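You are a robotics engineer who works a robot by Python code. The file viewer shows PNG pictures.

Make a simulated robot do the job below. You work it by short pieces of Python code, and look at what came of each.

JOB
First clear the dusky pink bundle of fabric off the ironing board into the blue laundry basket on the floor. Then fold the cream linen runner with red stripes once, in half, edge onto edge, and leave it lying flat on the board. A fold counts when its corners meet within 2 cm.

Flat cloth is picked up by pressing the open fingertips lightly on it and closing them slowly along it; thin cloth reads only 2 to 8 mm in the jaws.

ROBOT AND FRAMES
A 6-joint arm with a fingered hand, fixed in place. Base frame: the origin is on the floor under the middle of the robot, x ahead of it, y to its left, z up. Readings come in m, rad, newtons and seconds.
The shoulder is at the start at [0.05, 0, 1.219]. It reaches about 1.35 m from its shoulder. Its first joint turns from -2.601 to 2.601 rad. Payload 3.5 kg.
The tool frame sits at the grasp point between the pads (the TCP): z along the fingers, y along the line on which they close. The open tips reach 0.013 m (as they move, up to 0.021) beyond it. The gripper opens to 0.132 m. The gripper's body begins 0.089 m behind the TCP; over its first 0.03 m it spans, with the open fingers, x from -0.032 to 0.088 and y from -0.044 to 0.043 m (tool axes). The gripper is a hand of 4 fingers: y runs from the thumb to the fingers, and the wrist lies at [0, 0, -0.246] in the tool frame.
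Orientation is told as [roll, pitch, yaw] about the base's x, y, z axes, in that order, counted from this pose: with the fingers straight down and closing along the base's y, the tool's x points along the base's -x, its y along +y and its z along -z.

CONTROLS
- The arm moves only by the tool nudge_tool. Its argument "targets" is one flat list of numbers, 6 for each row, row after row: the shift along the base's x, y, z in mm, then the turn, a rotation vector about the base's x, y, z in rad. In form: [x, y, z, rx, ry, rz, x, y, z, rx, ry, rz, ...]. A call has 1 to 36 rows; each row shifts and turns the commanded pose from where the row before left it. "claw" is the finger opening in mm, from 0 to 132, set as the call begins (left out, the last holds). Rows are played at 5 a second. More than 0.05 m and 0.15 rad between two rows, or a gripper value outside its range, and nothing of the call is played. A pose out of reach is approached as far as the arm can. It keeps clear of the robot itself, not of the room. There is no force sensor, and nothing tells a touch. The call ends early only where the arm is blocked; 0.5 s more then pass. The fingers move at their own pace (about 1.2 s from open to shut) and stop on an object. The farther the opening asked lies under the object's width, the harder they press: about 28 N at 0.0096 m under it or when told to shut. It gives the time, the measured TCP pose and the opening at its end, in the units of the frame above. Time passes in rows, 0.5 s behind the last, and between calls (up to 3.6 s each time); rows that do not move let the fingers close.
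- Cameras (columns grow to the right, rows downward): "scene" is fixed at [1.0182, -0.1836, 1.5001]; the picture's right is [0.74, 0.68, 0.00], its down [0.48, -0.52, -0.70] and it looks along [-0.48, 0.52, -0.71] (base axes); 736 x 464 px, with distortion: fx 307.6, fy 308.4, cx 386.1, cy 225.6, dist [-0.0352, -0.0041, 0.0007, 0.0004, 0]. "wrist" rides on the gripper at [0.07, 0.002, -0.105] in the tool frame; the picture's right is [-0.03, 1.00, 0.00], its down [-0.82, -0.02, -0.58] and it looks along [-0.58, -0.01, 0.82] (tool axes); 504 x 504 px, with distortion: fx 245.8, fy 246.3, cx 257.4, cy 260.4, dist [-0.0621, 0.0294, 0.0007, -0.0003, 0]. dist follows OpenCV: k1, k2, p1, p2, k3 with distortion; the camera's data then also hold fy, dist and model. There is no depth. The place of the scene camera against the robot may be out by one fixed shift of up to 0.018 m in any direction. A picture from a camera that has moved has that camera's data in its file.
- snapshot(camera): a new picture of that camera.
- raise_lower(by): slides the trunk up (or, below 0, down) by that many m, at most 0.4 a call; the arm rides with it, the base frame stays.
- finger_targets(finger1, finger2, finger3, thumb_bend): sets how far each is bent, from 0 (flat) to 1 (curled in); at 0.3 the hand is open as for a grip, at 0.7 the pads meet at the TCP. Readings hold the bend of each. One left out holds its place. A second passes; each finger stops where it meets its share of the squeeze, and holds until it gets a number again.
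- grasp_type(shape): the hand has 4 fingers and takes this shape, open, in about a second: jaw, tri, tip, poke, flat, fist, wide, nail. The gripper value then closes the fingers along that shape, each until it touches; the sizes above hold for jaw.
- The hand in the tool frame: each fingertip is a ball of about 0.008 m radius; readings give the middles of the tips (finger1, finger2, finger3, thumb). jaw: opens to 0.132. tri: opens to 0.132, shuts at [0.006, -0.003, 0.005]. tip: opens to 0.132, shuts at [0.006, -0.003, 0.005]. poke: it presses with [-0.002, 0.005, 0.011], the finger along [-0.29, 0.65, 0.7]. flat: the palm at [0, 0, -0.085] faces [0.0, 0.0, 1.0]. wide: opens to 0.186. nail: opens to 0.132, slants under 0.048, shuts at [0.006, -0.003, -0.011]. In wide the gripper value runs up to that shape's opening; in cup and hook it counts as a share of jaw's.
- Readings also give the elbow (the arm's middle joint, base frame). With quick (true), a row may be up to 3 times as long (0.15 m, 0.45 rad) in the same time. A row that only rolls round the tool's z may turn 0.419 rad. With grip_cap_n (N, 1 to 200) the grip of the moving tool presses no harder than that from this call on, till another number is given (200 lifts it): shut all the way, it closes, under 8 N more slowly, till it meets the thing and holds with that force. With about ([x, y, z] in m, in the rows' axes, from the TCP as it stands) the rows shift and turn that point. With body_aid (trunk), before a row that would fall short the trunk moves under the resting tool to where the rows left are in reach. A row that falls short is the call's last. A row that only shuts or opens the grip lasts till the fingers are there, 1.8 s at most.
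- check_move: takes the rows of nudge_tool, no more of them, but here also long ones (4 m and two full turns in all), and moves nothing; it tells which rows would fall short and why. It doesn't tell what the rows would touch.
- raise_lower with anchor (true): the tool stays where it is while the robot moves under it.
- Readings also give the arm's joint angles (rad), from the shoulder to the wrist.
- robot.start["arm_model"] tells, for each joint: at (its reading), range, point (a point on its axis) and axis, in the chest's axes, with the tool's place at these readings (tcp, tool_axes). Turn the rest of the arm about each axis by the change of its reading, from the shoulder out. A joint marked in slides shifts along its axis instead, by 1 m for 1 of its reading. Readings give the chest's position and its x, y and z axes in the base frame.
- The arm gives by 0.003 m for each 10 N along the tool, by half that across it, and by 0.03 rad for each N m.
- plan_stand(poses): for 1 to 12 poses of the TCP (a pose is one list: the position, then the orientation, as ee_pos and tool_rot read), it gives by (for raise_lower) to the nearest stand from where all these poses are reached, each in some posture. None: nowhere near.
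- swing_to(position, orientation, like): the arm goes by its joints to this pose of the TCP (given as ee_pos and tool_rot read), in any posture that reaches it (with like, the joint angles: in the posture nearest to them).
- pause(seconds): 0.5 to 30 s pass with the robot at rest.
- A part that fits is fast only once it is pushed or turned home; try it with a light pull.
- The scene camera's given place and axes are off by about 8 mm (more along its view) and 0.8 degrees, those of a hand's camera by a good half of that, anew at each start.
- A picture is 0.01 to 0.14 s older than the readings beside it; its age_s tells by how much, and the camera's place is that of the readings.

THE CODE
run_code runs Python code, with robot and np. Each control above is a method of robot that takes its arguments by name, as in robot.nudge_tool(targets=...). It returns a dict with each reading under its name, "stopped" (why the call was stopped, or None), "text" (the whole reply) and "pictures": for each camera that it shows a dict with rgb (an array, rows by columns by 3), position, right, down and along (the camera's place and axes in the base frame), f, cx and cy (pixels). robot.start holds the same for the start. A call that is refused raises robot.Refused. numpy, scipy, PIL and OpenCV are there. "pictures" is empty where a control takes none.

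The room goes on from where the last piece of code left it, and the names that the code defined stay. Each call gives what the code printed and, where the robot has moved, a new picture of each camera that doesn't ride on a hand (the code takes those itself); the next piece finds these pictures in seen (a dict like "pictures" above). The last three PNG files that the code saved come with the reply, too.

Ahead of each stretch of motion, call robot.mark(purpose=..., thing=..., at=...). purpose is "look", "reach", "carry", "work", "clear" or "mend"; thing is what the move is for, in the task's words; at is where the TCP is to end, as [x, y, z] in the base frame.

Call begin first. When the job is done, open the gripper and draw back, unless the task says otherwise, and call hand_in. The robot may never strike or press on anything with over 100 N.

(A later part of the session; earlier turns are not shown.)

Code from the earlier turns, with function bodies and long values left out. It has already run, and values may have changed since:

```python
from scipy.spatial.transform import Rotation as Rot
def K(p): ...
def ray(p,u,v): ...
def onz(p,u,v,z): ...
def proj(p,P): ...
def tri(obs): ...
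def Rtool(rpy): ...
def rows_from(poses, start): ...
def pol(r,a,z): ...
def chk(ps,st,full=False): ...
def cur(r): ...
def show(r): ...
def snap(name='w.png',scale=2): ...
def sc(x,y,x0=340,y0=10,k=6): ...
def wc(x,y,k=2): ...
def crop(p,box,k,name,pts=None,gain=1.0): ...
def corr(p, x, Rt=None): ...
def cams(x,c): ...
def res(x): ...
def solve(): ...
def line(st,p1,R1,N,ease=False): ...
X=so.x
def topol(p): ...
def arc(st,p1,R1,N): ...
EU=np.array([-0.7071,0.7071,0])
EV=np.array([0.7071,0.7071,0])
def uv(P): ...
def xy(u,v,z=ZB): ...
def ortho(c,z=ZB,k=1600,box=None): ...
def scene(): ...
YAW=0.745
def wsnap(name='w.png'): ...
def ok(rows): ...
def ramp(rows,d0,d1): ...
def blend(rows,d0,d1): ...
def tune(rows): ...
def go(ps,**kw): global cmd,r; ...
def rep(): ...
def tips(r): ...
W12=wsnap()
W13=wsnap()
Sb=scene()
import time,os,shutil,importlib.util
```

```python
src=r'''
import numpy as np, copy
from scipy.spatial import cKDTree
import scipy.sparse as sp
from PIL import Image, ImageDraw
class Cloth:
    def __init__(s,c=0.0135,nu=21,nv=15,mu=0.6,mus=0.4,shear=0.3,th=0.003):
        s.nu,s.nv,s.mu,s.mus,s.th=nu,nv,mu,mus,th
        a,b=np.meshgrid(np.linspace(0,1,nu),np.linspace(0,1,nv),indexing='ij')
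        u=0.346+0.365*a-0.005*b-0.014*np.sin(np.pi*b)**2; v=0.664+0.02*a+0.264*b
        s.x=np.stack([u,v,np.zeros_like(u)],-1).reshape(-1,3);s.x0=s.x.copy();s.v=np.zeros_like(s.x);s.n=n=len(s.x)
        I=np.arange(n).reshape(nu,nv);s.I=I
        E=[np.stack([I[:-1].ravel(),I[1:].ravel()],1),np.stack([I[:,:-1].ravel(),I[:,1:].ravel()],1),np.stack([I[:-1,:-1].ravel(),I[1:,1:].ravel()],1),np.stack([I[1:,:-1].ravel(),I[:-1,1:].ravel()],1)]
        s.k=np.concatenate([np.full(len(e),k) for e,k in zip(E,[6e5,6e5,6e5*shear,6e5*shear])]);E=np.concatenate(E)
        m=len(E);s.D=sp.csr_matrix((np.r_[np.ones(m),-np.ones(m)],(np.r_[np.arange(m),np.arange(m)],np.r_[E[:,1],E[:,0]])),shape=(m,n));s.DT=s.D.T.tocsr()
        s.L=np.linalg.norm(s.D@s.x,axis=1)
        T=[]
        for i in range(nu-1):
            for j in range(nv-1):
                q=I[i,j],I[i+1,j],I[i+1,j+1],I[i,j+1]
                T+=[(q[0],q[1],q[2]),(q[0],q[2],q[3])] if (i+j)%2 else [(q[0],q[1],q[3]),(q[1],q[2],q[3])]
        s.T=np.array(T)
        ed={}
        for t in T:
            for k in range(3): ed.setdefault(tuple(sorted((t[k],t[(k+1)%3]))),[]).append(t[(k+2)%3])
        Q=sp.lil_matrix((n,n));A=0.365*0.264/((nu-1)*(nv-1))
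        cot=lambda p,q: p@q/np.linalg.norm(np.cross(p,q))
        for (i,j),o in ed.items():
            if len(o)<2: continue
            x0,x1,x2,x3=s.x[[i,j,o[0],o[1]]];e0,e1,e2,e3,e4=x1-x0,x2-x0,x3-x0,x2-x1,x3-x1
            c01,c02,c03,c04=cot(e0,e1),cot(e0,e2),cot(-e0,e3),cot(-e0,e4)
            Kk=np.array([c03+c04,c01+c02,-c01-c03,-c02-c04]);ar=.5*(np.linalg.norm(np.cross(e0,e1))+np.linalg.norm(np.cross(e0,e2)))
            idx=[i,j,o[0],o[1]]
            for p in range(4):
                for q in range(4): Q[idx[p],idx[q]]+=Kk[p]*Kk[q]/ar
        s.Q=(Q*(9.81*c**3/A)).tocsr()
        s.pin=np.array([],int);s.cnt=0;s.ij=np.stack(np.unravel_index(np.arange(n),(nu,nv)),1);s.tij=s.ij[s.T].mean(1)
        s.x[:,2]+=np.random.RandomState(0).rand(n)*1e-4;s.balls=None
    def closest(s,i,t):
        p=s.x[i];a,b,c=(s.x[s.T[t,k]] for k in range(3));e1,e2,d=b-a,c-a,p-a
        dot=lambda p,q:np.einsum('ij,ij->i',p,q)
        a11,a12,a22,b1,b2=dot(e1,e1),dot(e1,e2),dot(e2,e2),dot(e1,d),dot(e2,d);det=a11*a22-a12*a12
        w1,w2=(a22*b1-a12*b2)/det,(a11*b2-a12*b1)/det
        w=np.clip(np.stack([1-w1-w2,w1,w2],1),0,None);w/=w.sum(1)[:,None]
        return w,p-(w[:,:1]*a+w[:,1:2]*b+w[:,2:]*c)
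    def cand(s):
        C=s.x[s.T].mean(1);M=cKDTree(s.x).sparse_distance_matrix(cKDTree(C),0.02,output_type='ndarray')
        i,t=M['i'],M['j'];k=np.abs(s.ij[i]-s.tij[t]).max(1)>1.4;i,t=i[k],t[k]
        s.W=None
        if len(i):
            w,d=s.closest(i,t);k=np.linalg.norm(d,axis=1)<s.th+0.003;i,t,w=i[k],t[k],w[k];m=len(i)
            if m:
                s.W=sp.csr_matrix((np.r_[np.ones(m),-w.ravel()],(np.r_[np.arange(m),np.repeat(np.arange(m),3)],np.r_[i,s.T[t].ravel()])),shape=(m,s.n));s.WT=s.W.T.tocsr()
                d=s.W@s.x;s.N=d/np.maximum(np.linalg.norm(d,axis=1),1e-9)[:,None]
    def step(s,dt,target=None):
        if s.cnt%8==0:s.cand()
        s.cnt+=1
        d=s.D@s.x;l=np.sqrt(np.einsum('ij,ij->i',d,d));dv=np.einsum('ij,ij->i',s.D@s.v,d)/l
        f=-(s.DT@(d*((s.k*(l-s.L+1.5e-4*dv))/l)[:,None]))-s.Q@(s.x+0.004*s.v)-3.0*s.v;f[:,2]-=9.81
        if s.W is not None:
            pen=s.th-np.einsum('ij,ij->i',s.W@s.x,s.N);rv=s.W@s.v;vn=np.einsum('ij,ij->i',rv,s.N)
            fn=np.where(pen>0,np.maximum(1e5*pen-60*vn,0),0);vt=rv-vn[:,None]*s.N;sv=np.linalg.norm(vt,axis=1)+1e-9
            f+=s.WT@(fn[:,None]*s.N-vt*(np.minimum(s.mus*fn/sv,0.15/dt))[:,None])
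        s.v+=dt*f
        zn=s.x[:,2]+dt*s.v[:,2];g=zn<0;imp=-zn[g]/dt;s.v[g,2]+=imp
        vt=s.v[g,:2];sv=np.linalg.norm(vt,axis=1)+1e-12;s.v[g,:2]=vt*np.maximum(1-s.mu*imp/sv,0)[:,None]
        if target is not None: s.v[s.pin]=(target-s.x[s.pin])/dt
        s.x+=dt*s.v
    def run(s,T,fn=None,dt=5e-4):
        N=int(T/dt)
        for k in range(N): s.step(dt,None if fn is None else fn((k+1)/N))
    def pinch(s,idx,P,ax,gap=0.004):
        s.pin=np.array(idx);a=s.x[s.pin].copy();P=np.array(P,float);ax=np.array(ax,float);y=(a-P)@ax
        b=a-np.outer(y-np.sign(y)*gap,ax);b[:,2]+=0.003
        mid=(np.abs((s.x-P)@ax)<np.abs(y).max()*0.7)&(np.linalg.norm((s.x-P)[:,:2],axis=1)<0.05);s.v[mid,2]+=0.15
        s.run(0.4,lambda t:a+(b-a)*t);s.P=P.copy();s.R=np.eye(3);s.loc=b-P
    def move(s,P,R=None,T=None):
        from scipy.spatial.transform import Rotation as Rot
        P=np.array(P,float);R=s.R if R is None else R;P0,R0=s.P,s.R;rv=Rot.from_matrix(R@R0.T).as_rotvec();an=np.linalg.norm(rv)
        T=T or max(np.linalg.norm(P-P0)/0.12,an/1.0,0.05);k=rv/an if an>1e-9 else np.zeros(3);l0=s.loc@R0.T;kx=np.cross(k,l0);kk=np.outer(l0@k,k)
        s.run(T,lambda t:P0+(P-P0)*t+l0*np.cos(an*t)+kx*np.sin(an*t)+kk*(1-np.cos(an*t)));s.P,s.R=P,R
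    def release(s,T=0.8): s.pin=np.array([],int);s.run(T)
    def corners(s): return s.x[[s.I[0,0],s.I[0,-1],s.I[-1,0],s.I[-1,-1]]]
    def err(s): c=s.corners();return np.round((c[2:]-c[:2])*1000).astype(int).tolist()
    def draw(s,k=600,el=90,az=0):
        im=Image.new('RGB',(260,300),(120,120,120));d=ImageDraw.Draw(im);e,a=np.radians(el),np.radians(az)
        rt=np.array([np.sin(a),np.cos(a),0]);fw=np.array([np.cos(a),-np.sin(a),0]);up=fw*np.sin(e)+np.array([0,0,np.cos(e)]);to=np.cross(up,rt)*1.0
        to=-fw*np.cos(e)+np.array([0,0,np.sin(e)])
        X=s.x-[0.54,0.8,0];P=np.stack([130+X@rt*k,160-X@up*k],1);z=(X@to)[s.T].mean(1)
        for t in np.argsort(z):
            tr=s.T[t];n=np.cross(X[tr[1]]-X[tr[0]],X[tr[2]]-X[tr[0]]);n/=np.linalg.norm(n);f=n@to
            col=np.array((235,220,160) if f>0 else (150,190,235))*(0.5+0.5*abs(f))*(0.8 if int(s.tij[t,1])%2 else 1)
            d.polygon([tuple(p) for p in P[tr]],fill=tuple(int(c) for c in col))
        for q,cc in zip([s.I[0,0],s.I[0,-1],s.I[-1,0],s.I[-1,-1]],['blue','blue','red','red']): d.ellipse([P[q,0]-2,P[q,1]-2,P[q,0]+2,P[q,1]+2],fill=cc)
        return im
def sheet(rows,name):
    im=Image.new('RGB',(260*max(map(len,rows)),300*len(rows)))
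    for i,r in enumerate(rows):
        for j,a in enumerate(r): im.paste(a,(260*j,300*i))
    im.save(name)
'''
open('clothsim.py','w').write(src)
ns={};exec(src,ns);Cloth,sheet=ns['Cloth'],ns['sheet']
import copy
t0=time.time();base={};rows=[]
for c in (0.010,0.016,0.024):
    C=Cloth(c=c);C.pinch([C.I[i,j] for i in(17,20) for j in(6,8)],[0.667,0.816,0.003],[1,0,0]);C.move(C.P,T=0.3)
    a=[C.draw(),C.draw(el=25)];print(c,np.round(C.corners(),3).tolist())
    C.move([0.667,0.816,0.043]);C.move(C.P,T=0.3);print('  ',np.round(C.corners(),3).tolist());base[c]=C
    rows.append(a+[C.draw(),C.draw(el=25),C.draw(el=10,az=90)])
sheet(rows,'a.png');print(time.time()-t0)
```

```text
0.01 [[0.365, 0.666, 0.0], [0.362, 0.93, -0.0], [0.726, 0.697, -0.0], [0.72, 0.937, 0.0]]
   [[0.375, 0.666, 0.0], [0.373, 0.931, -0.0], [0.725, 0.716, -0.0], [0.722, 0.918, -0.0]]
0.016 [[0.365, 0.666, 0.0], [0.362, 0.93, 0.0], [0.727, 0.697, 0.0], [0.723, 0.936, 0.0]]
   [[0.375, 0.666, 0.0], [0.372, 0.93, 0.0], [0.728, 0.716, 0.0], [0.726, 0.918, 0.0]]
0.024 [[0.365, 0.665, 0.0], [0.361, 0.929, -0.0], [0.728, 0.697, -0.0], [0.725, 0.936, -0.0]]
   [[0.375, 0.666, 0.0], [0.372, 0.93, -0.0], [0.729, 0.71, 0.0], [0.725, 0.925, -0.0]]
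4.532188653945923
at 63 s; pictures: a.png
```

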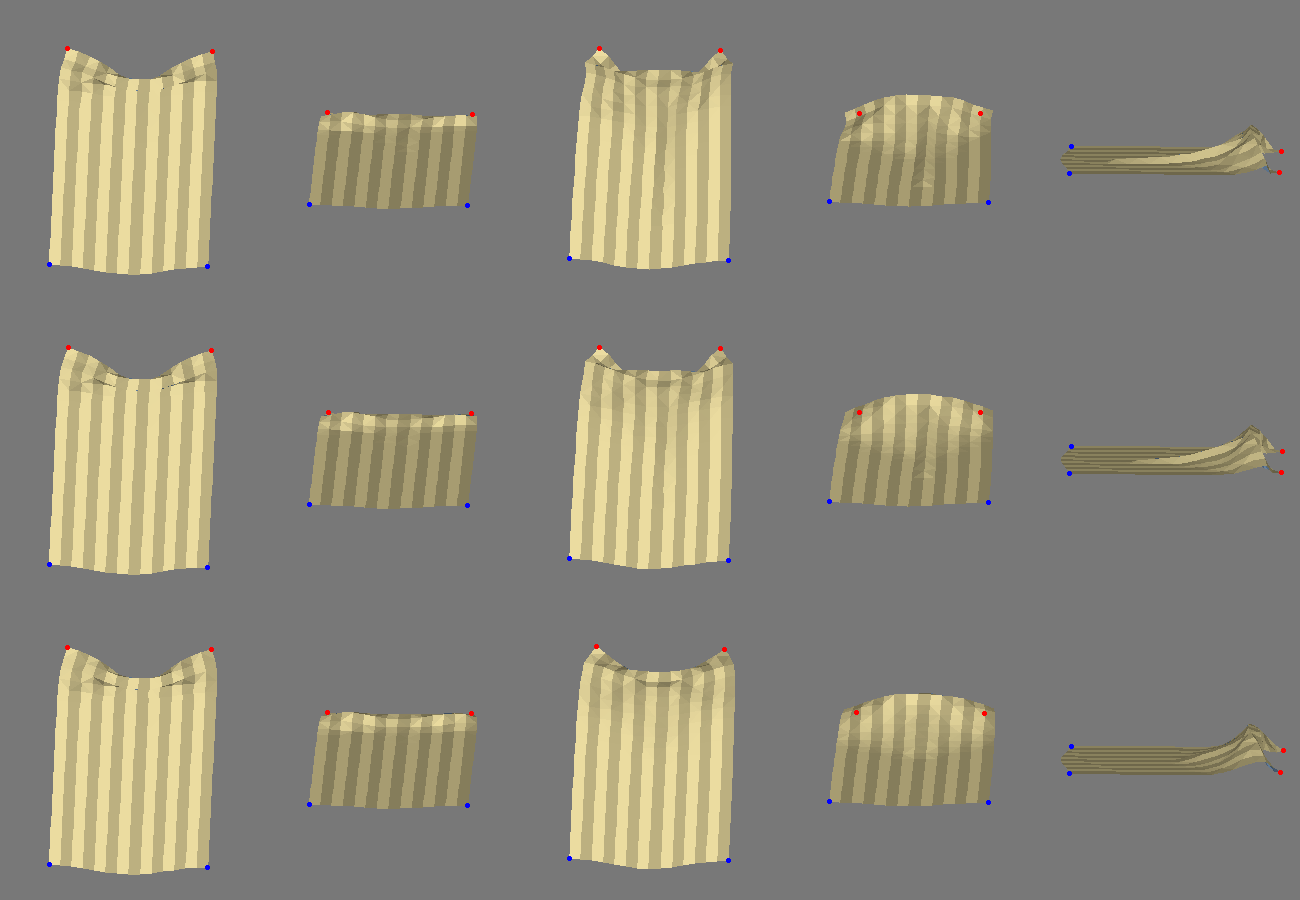

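```python
def Rv(deg): return Rot.from_rotvec([0,-np.radians(deg),0]).as_matrix()  # +: fingers point toward +u
def vv(u): return 0.816-(0.667-u)*0.075
def play(C,path,rel=True):
    C=copy.deepcopy(C);ims=[]
    for w in path:
        C.move([w[0],vv(w[0]),w[1]],Rv(w[2]))
        if len(w)>3: C.move(C.P,T=0.3);ims+=[C.draw(el=35,az=60)]
    ims+=[C.draw()]
    if rel: C.release();ims+=[C.draw()]
    return C,ims
paths={'low':[(0.55,0.043,0,1),(0.43,0.043,0,1),(0.43,0.015,0,1)],
'high':[(0.62,0.043,0),(0.62,0.10,0),(0.556,0.125,0,1),(0.48,0.09,0),(0.44,0.05,0,1),(0.43,0.015,0,1)],
'mid':[(0.62,0.043,0),(0.62,0.08,0),(0.556,0.08,0,1),(0.45,0.08,0,1),(0.43,0.015,0,1)],
'trail':[(0.62,0.06,20),(0.556,0.115,45,1),(0.48,0.09,60),(0.44,0.05,70,1),(0.43,0.03,70,1)]}
for c in (0.016,0.024):
    rows=[]
    for n,pa in paths.items():
        C,ims=play(base[c],pa);rows.append(ims);print(c,n,C.err(),np.round(C.corners()[:2,:2],3).tolist())
    sheet(rows,'a.png' if c==0.016 else 'b.png')
```

```text
0.016 low [[97, -1, 5], [88, 0, 6]] [[0.374, 0.666], [0.372, 0.93]]
0.016 high [[73, -5, 5], [57, -3, 5]] [[0.374, 0.666], [0.372, 0.93]]
0.016 mid [[92, 0, 6], [64, -1, 3]] [[0.374, 0.666], [0.372, 0.93]]
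0.016 trail [[114, 5, 6], [79, 3, 3]] [[0.375, 0.666], [0.372, 0.93]]
0.024 low [[0, -10, 2], [-33, -13, 0]] [[0.375, 0.666], [0.372, 0.93]]
0.024 high [[104, 5, 5], [85, 4, 3]] [[0.375, 0.666], [0.372, 0.93]]
0.024 mid [[0, -10, 2], [-34, -13, 0]] [[0.375, 0.666], [0.372, 0.93]]
0.024 trail [[113, 8, 6], [73, 6, 3]] [[0.375, 0.666], [0.372, 0.93]]
at 63 s; pictures: a.png, b.png
```

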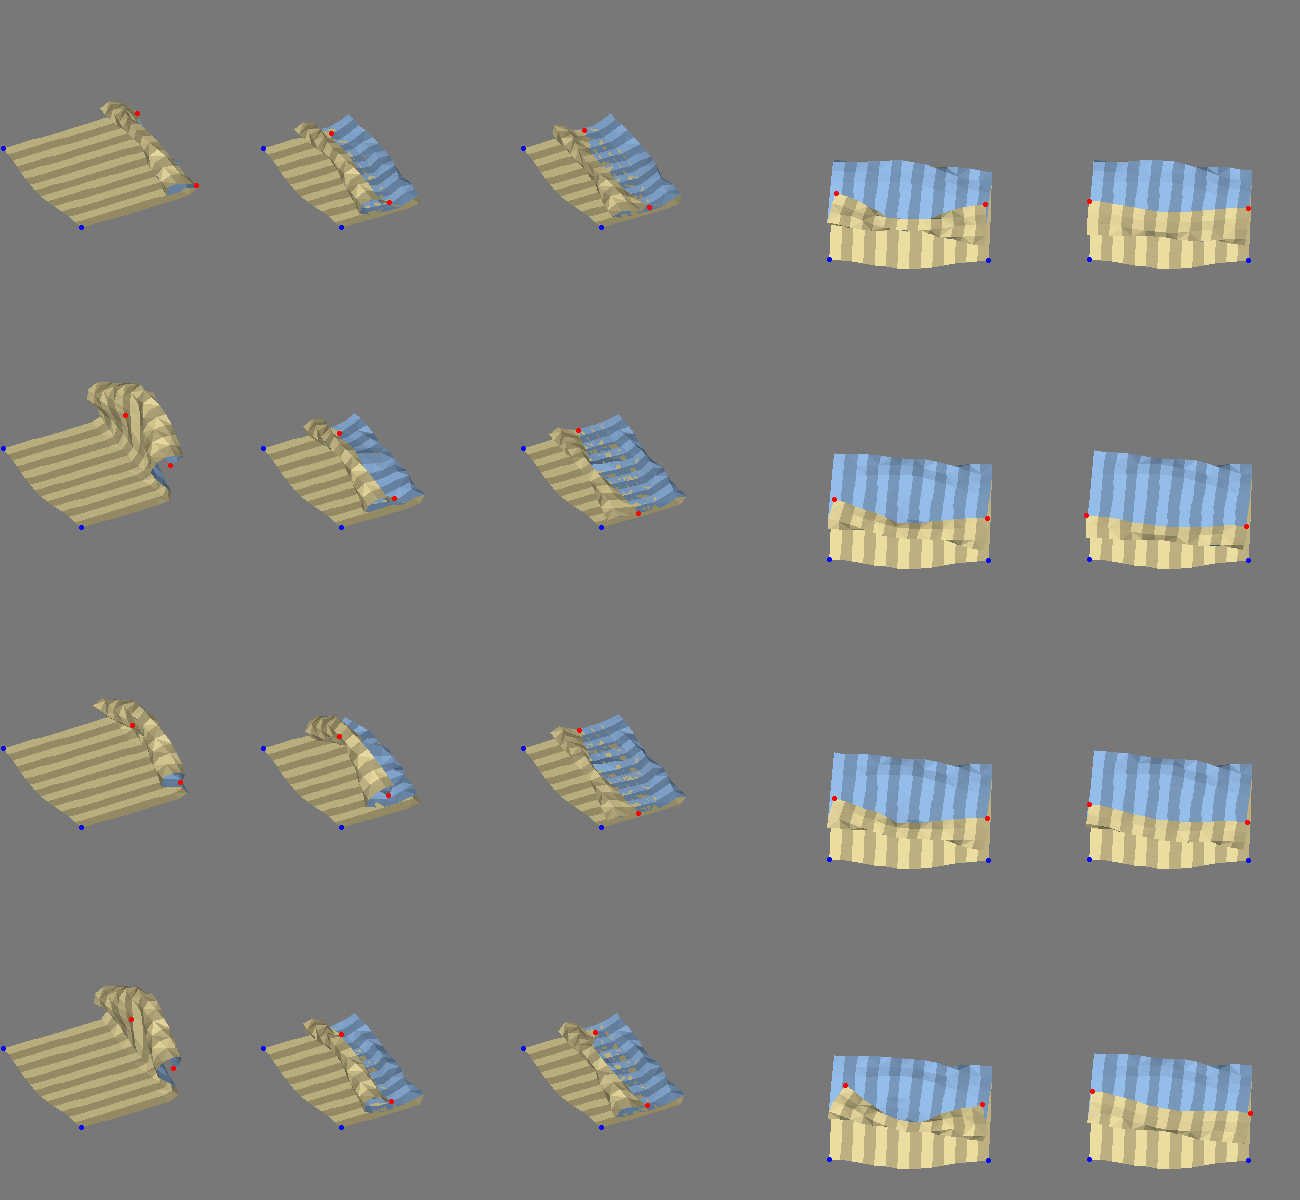

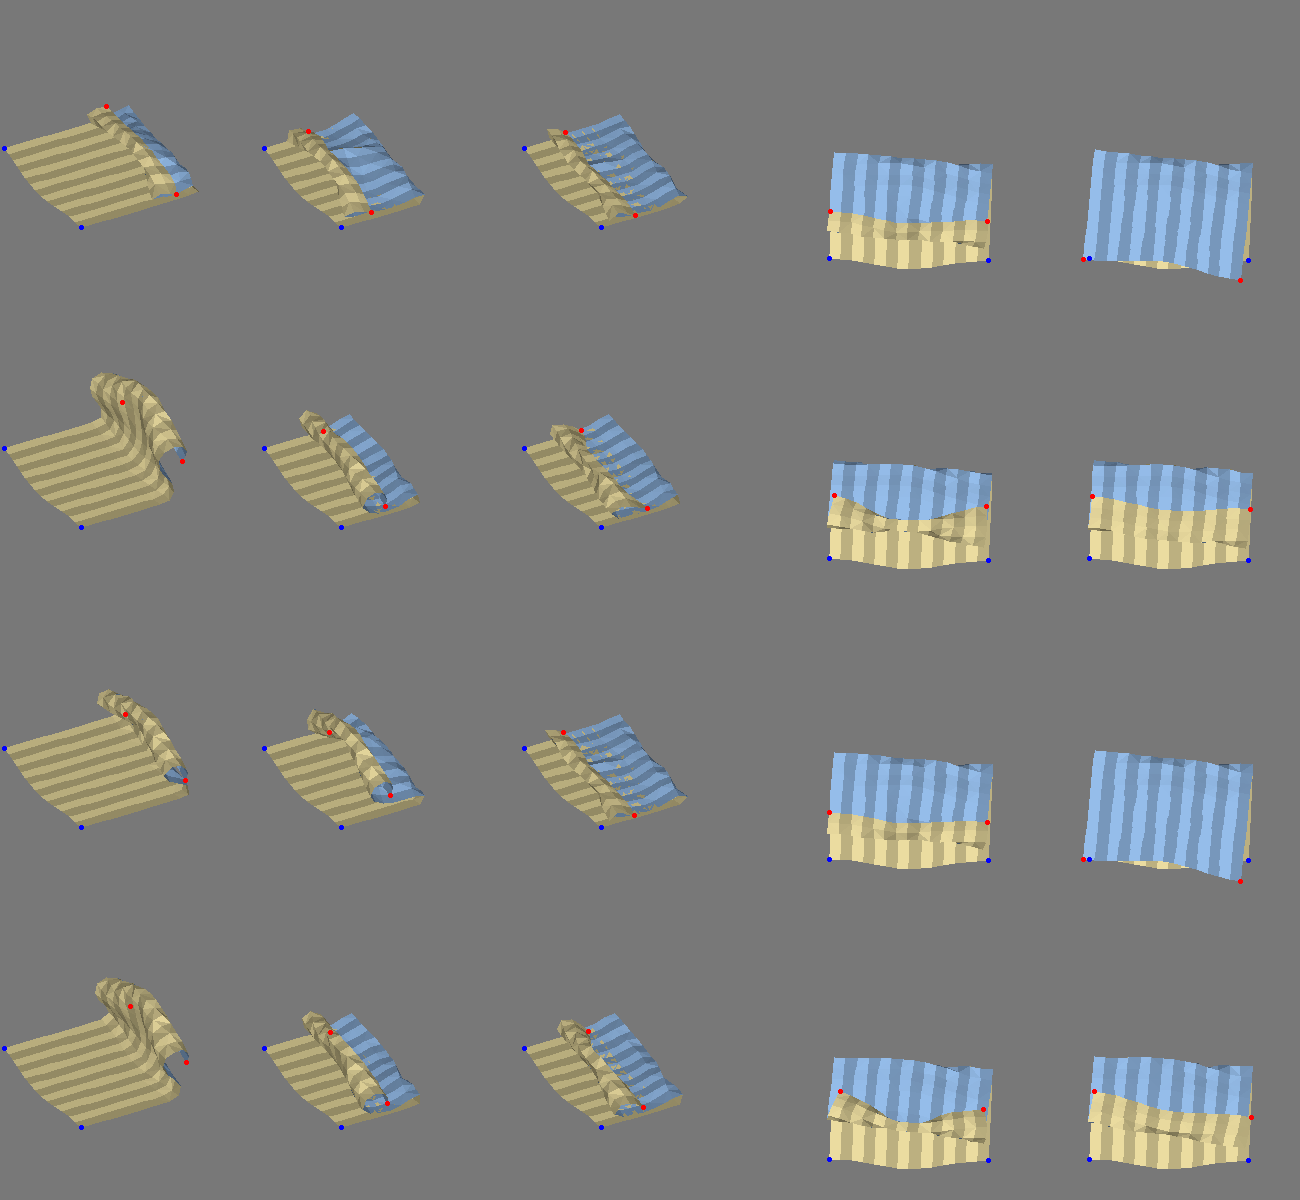

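```python
from scipy.interpolate import RectBivariateSpline
def render(C,cam,scale=1,box=None,z0=0.880):
    G=C.x.reshape(C.nu,C.nv,3);a=np.linspace(0,1,C.nu);b=np.linspace(0,1,C.nv)
    aa=np.linspace(0,1,61);bb=np.sort(np.r_[np.linspace(0,1,11),np.linspace(0,.9,10)+0.04,np.linspace(0,.9,10)+0.074])
    F=np.stack([RectBivariateSpline(a,b,G[...,k],kx=2,ky=2)(aa,bb) for k in range(3)],-1)
    P=F[...,:1]*EU+F[...,1:2]*EV+(F[...,2:]+z0)*np.array([0,0,1.])
    d=(P-cam['position'])@cam['along'];px=proj(cam,P.reshape(-1,3)).reshape(len(aa),len(bb),2)
    box=box or (0,0,504,504);px=(px+.5-box[:2])*scale
    im=Image.new('RGB',(int((box[2]-box[0])*scale),int((box[3]-box[1])*scale)),(130,128,120));dr=ImageDraw.Draw(im);Qs=[]
    for i in range(len(aa)-1):
        for j in range(len(bb)-1):
            v=P[i,j]-cam['position']
            if d[i,j]/np.linalg.norm(v)<0.5: continue
            Qs.append((np.linalg.norm(v),i,j))
    for _,i,j in sorted(Qs,reverse=True):
        n=np.cross(P[i+1,j]-P[i,j],P[i,j+1]-P[i,j]);n/=np.linalg.norm(n)
        col=np.array((150,50,50) if j%3==2 else (210,200,140))*(0.55+0.45*abs(n[2]))
        dr.polygon([tuple(px[i,j]),tuple(px[i+1,j]),tuple(px[i+1,j+1]),tuple(px[i,j+1])],fill=tuple(int(x) for x in col))
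    return im
im=Image.new('RGB',(504*4,1008));im2=Image.new('RGB',(400*4,360))
im.paste(Image.fromarray(W12['rgb']),(0,0));im.paste(Image.fromarray(W13['rgb']),(0,504))
im2.paste(Image.fromarray(Sb['rgb']).crop((370,45,470,135)).resize((400,360),Image.BICUBIC),(0,0))
for k,(c,sh) in enumerate([(0.014,0.02),(0.024,0.02),(0.035,0.1)]):
    C=Cloth(c=c,shear=sh);C.pinch([C.I[i,j] for i in(17,20) for j in(6,8)],[0.667,0.816,0.003],[1,0,0]);C.move(C.P,T=0.3)
    im.paste(render(C,cams(X,W12)),(504*(k+1),0))
    C.move([0.667,0.816,0.043]);C.move(C.P,T=0.3);base[(c,sh)]=C
    im.paste(render(C,cams(X,W13)),(504*(k+1),504));im2.paste(render(C,Sb,4,(370,45,470,135)),(400*(k+1),0))
im.save('a.png');im2.save('b.png')
```

```text
at 63 s; pictures: b.png
```

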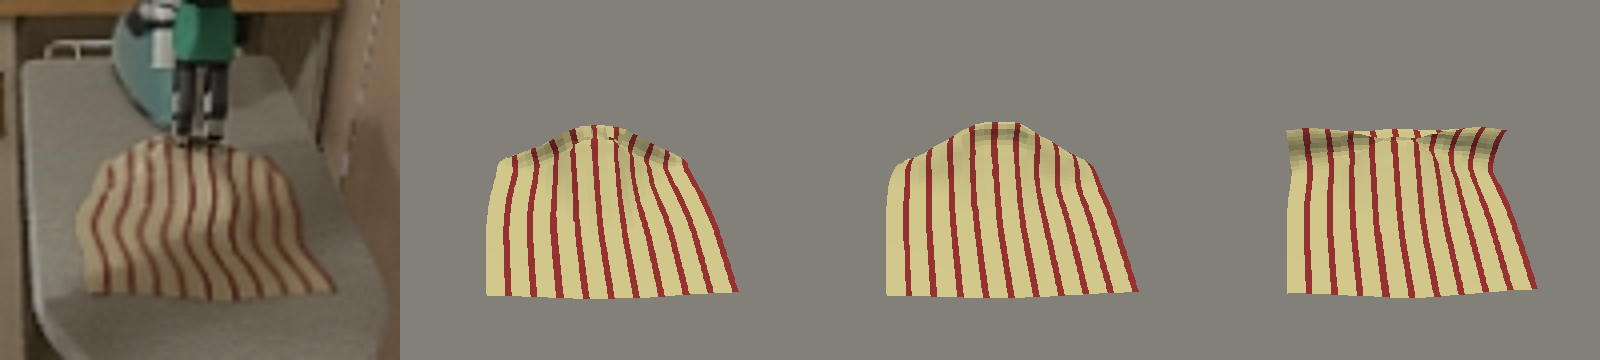

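View /workdir/runs/start0/a.png

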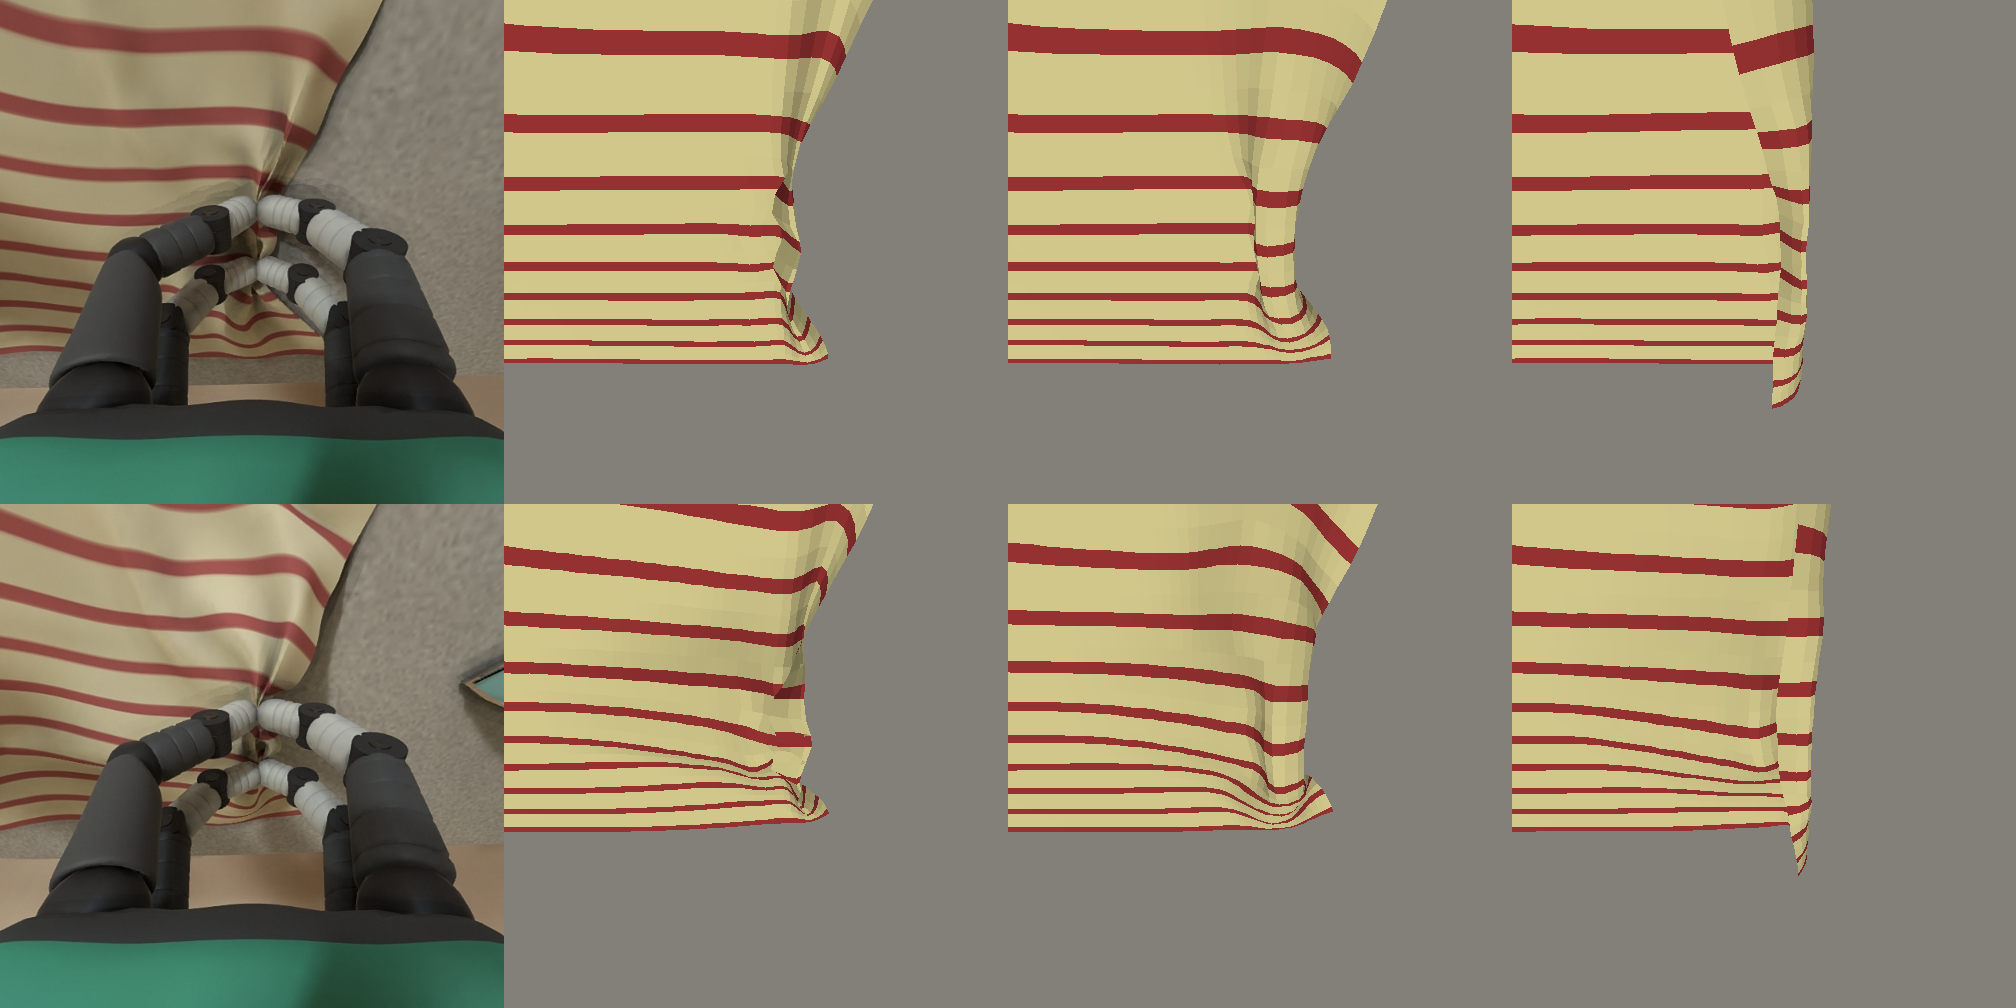

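```python
def vv(u): return 0.816-(0.667-u)*0.043
for (c,sh) in [(0.020,0.04),(0.028,0.02)]:
    C=Cloth(c=c,shear=sh);C.pinch([C.I[i,j] for i in(17,20) for j in(6,8)],[0.667,0.816,0.003],[1,0,0]);C.move(C.P,T=0.3)
    C.move([0.667,0.816,0.043]);C.move(C.P,T=0.3);base[(c,sh)]=C
paths={'low':[(0.55,0.043,0,1),(0.435,0.043,0,1),(0.435,0.02,0,1)],
'mid':[(0.667,0.075,0),(0.556,0.075,0,1),(0.435,0.075,0,1),(0.435,0.02,0,1)],
'tiltarc':[(0.62,0.058,20),(0.556,0.076,30,1),(0.49,0.058,20),(0.435,0.043,0,1),(0.435,0.02,0,1)],
'leadarc':[(0.62,0.058,-20),(0.556,0.076,-30,1),(0.49,0.058,-20),(0.435,0.043,0,1),(0.435,0.02,0,1)],
'high':[(0.62,0.043,0),(0.62,0.10,0),(0.556,0.12,0,1),(0.47,0.09,0),(0.44,0.05,0,1),(0.435,0.02,0,1)]}
for key,nm in (((0.024,0.02),'d.png'),((0.020,0.04),'e.png'),((0.028,0.02),'f.png')):
    rows=[]
    for n,pa in paths.items():
        C,ims=play(base[key],pa);rows.append(ims);print(key,n,C.err(),np.round(C.corners()[:2,:2],3).tolist())
    sheet(rows,nm)
```

```text
(0.024, 0.02) low [[73, 10, 6], [72, 13, 6]] [[0.364, 0.665], [0.361, 0.93]]
(0.024, 0.02) mid [[109, 13, 6], [107, 12, 0]] [[0.379, 0.666], [0.375, 0.93]]
(0.024, 0.02) tiltarc [[109, 9, 6], [104, 11, 0]] [[0.364, 0.665], [0.361, 0.93]]
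(0.024, 0.02) leadarc [[109, 9, 6], [100, 11, 0]] [[0.365, 0.665], [0.361, 0.93]]
(0.024, 0.02) high [[72, 8, 6], [68, 11, 5]] [[0.365, 0.665], [0.362, 0.93]]
(0.02, 0.04) low [[111, 13, 6], [88, 5, 5]] [[0.367, 0.665], [0.364, 0.929]]
(0.02, 0.04) mid [[101, 15, 6], [93, 0, 6]] [[0.379, 0.666], [0.377, 0.93]]
(0.02, 0.04) tiltarc [[108, 13, 6], [81, 0, 6]] [[0.368, 0.665], [0.365, 0.929]]
(0.02, 0.04) leadarc [[129, 21, 6], [120, -3, 6]] [[0.368, 0.665], [0.365, 0.929]]
(0.02, 0.04) high [[94, 12, 6], [78, 4, 6]] [[0.369, 0.665], [0.365, 0.93]]
(0.028, 0.02) low [[72, 10, 6], [72, 13, 5]] [[0.365, 0.665], [0.361, 0.93]]
(0.028, 0.02) mid [[-7, 0, 3], [-31, -1, 0]] [[0.379, 0.666], [0.376, 0.93]]
(0.028, 0.02) tiltarc [[72, 10, 6], [72, 13, 5]] [[0.365, 0.665], [0.361, 0.93]]
(0.028, 0.02) leadarc [[72, 10, 6], [72, 13, 5]] [[0.365, 0.665], [0.361, 0.93]]
(0.028, 0.02) high [[0, 7, 3], [-7, 8, 2]] [[0.365, 0.665], [0.362, 0.93]]
at 63 s; pictures: d.png, e.png, f.png
```

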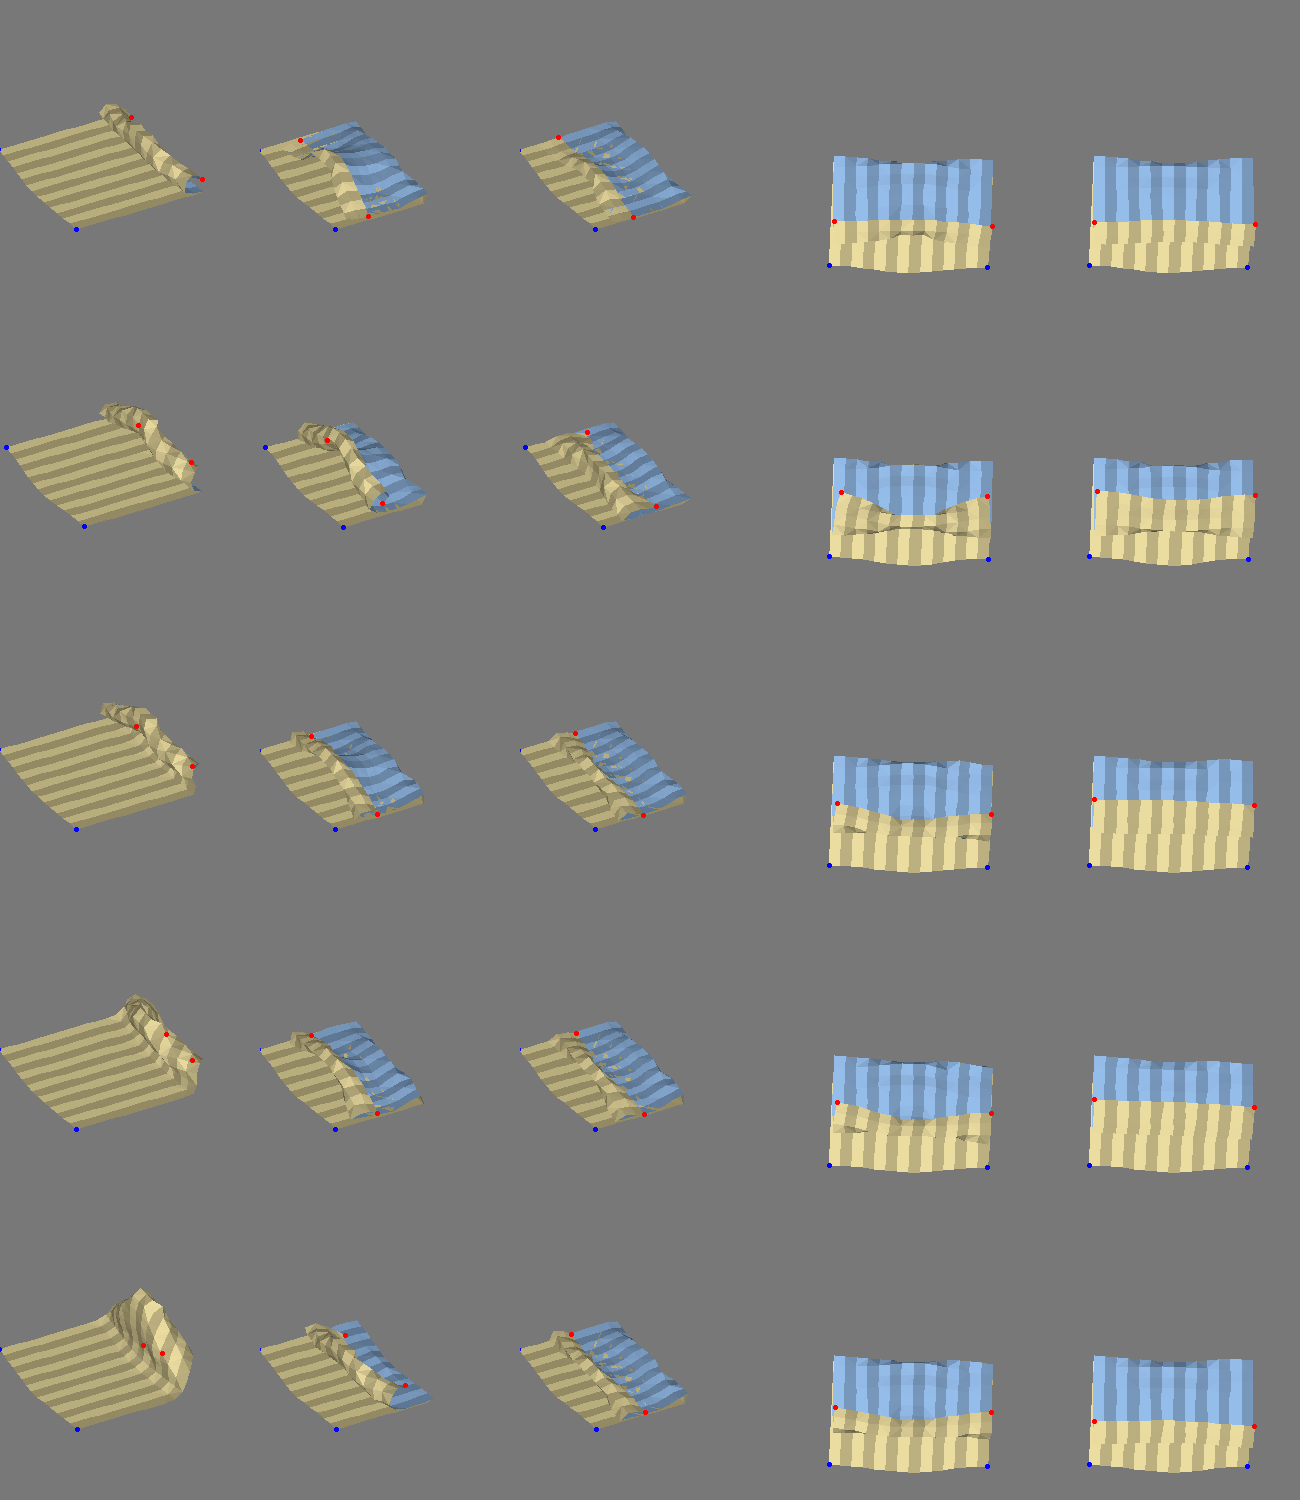

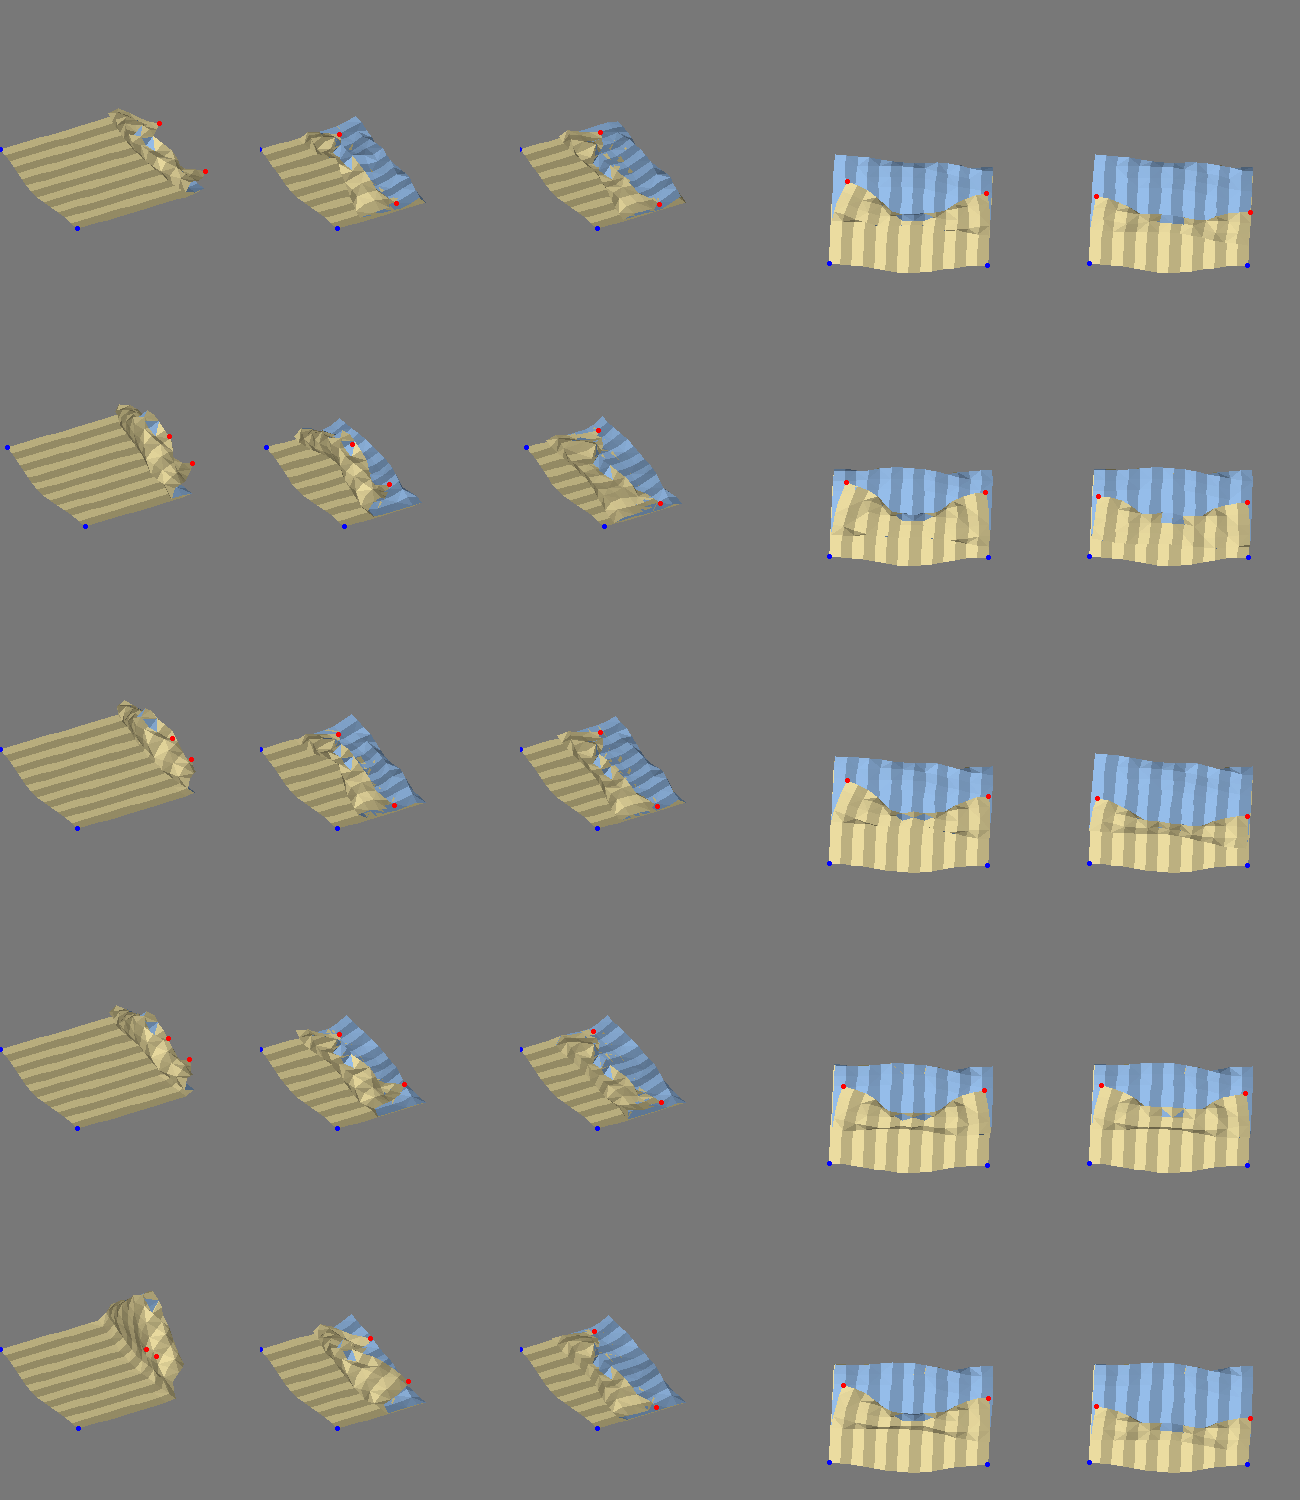

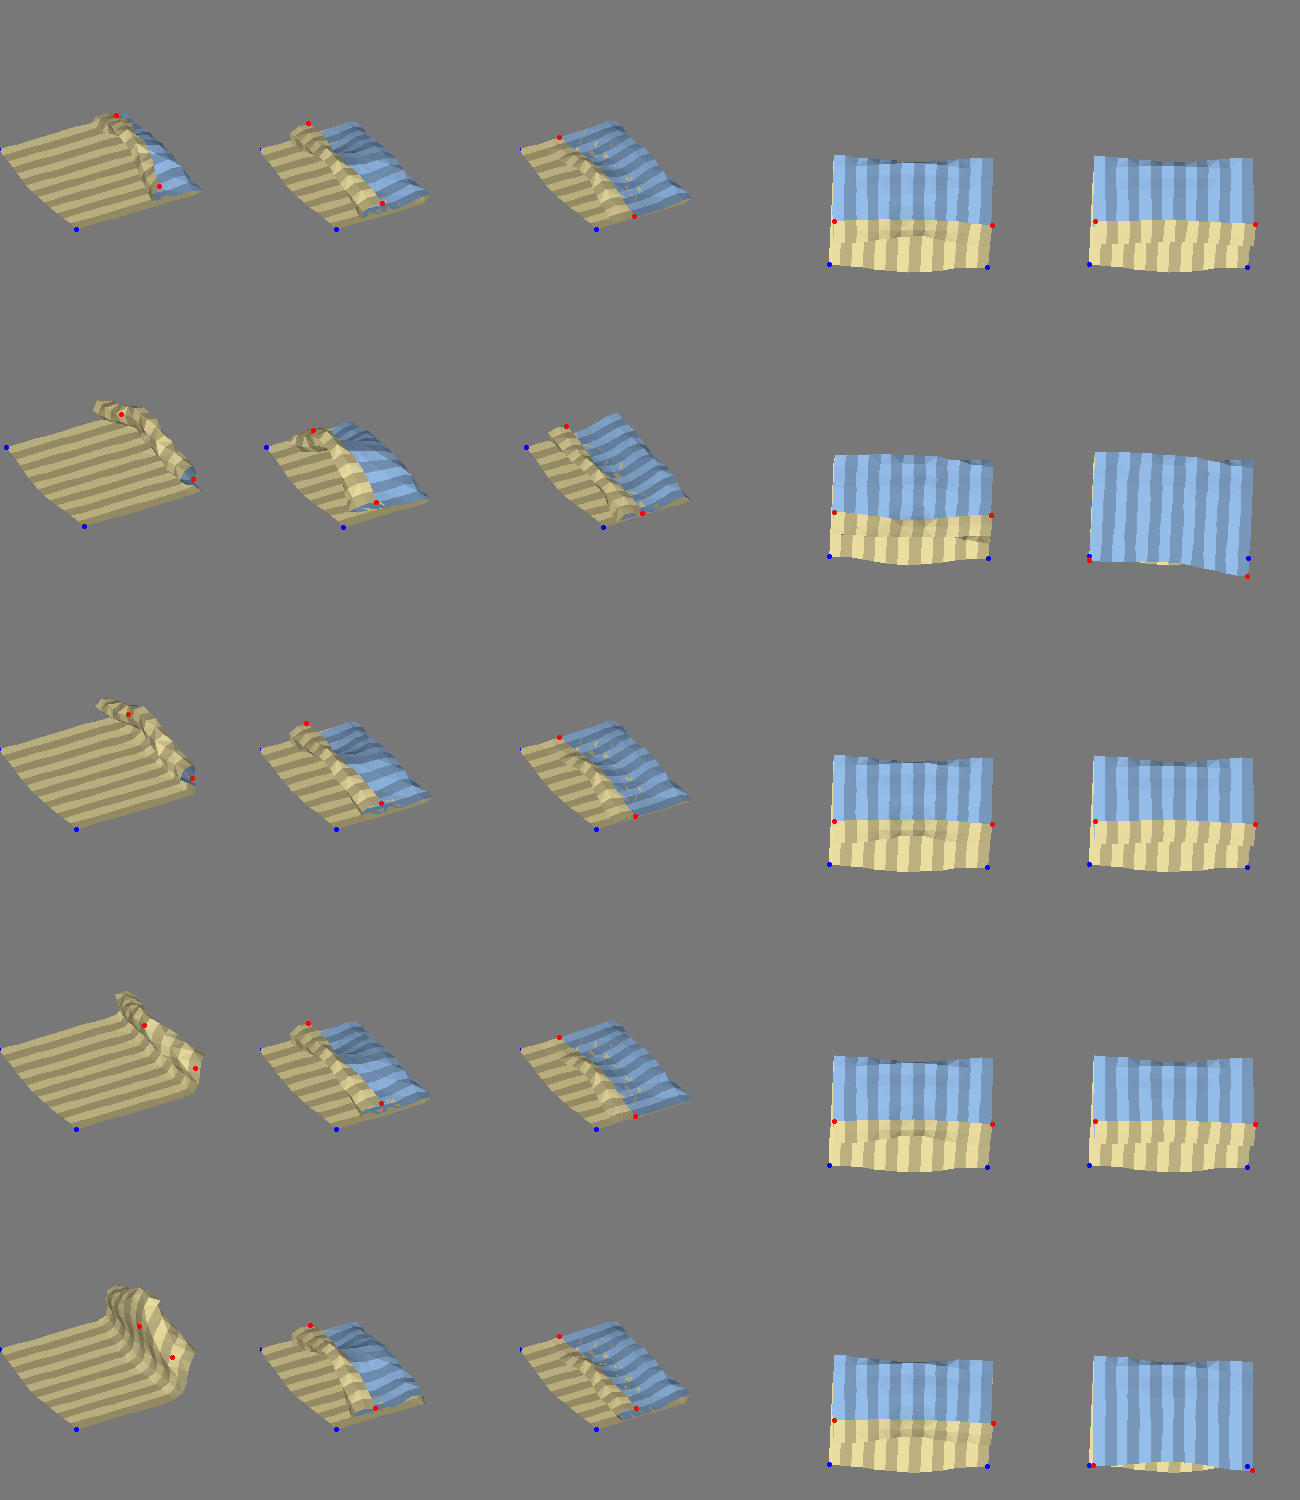

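```python
for (c,sh,nu,nv,rr,cc) in [(0.024,0.02,13,10,(10,12),(4,5)),(0.018,0.05,13,10,(10,12),(4,5))]:
    C=Cloth(c=c,shear=sh,nu=nu,nv=nv);C.pinch([C.I[i,j] for i in rr for j in cc],[0.667,0.816,0.003],[1,0,0]);C.move(C.P,T=0.3)
    C.move([0.667,0.816,0.043]);C.move(C.P,T=0.3);base[(c,sh,nu)]=C
pre={'low':[],'mid':[(0.62,0.043,0),(0.62,0.08,0),(0.5,0.08,0)],'high':[(0.62,0.043,0),(0.62,0.10,0),(0.556,0.12,0),(0.48,0.095,0)]}
ends={'h43':[(0.44,0.043,0)],'h65':[(0.445,0.065,0)],'h30':[(0.44,0.043,0),(0.435,0.03,0)],'t45':[(0.44,0.043,45)],'l30':[(0.44,0.043,-30)]}
t0=time.time()
for key in ((0.024,0.02),(0.024,0.02,13),(0.018,0.05,13)):
    for n,pa in pre.items():
        C0,_=play(base[key],pa,False);o=[]
        for m,e in ends.items():
            C,_=play(C0,e+[e[-1]+(1,)]);E=C.err();o.append('%s %s %s'%(m,E[0][:2],E[1][:2]))
        print(key,n,' | '.join(o))
print(time.time()-t0)
```

```text
(0.024, 0.02) low h43 [73, 12] [73, 15] | h65 [146, 12] [120, 13] | h30 [72, 10] [72, 13] | t45 [79, 10] [72, 13] | l30 [73, 10] [72, 13]
(0.024, 0.02) mid h43 [109, 9] [86, 11] | h65 [147, 12] [114, 13] | h30 [94, 13] [57, 12] | t45 [109, 9] [104, 11] | l30 [109, 9] [91, 11]
(0.024, 0.02) high h43 [108, 12] [108, 15] | h65 [145, 14] [145, 15] | h30 [72, 8] [63, 11] | t45 [109, 12] [105, 14] | l30 [108, 12] [108, 14]
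(0.024, 0.02, 13) low h43 [122, 7] [86, 7] | h65 [120, 17] [117, 14] | h30 [122, 8] [88, 8] | t45 [61, 3] [40, 5] | l30 [122, 6] [86, 6]
(0.024, 0.02, 13) mid h43 [99, 9] [86, 10] | h65 [120, 16] [121, 14] | h30 [122, 8] [84, 8] | t45 [49, 4] [25, 6] | l30 [103, 7] [83, 7]
(0.024, 0.02, 13) high h43 [85, 7] [87, 10] | h65 [118, 15] [121, 14] | h30 [96, 6] [94, 9] | t45 [48, 5] [26, 6] | l30 [84, 5] [78, 8]
(0.018, 0.05, 13) low h43 [67, 6] [66, 6] | h65 [125, 26] [66, 15] | h30 [85, 6] [77, 6] | t45 [26, 9] [14, 7] | l30 [102, 19] [59, 16]
(0.018, 0.05, 13) mid h43 [84, 6] [90, 7] | h65 [124, 19] [110, 11] | h30 [86, 6] [76, 6] | t45 [22, 7] [6, 5] | l30 [127, 36] [56, 17]
(0.018, 0.05, 13) high h43 [108, 27] [55, 21] | h65 [119, 15] [111, 5] | h30 [111, 27] [54, 20] | t45 [42, 7] [8, 4] | l30 [105, 19] [99, 19]
91.40602898597717
at 63 s; pictures: none, as the robot has not moved
```

```python
LW=0.2464
def pose(u,v,tilt=0,yaw=YAW):
    R0=Rtool([0,0,yaw]);R=Rot.from_rotvec(-R0[:,0]*np.radians(tilt)).as_matrix()@R0
    return (xy(u,v,-LW*np.cos(np.radians(tilt))),R)
def glide(a,b,N,f=None):
    a,b=np.array(a,float),np.array(b,float);out=[]
    for t in np.linspace(0,1,N+1)[1:]:
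        e=0.5*t+0.5*(3*t*t-2*t**3);q=a+(b-a)*e
        if f: q[2]=a[2]+(b[2]-a[2])*f(e)
        out.append(pose(*q))
    return out
Q=[0.665,0.815,0,YAW];cmd=pose(*Q)
Q1=[0.535,0.8095,38,YAW+0.02]
ps=glide(Q,Q1,12,lambda e:np.sin(e*np.pi/2))
print([np.round(np.r_[uv(p_[0]),p_[0][2]+LW+0.043],3).tolist() for p_ in ps],ps[-1][1][:,2]@EU)
go(ps);Q=Q1
W14=wsnap()
Sb=scene();crop(Sb,(370,45,470,135),10,'a.png',None,1.2)
```

```text
[[0.658, 0.815, 0.043], [0.649, 0.814, 0.045], [0.639, 0.814, 0.048], [0.626, 0.813, 0.054], [0.613, 0.813, 0.061], [0.6, 0.812, 0.07], [0.587, 0.812, 0.078], [0.574, 0.811, 0.085], [0.561, 0.811, 0.09], [0.551, 0.81, 0.093], [0.542, 0.81, 0.095], [0.535, 0.809, 0.095]] 0.6155274929991444
offsets (-0.5, 0.5, [-3.0, -2.0, -1.0, 0.0, 1.0, 2.0, 3.0, 4.0])
   time: 65.9
   ee_pos: [0.1924, 0.9515, 0.9838]
   tool_rot: [0.664, 0.0, 0.761]
   grip_width: 0.0079
   bend: [0.71, 0.71, 0.73, 0.69]
   fingertips: [[0.0186, 0.0083, 0.0028], [-0.0176, 0.0069, 0.0046], [-0.0173, -0.0033, 0.0015], [0.018, -0.0056, 0.0012]]
   joint angles: [-1.285, 0.0, 0.188, 0.209, 0.593, -1.257, -1.145]
   trunk travel left (down, up): [-0.842, 0.128]
   chest position: [0.0004, -0.0006, 1.1784]
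   uv [0.5368 0.8089] tcp-chest -0.1946
at 66 s; pictures: scene, w.png, a.png
```

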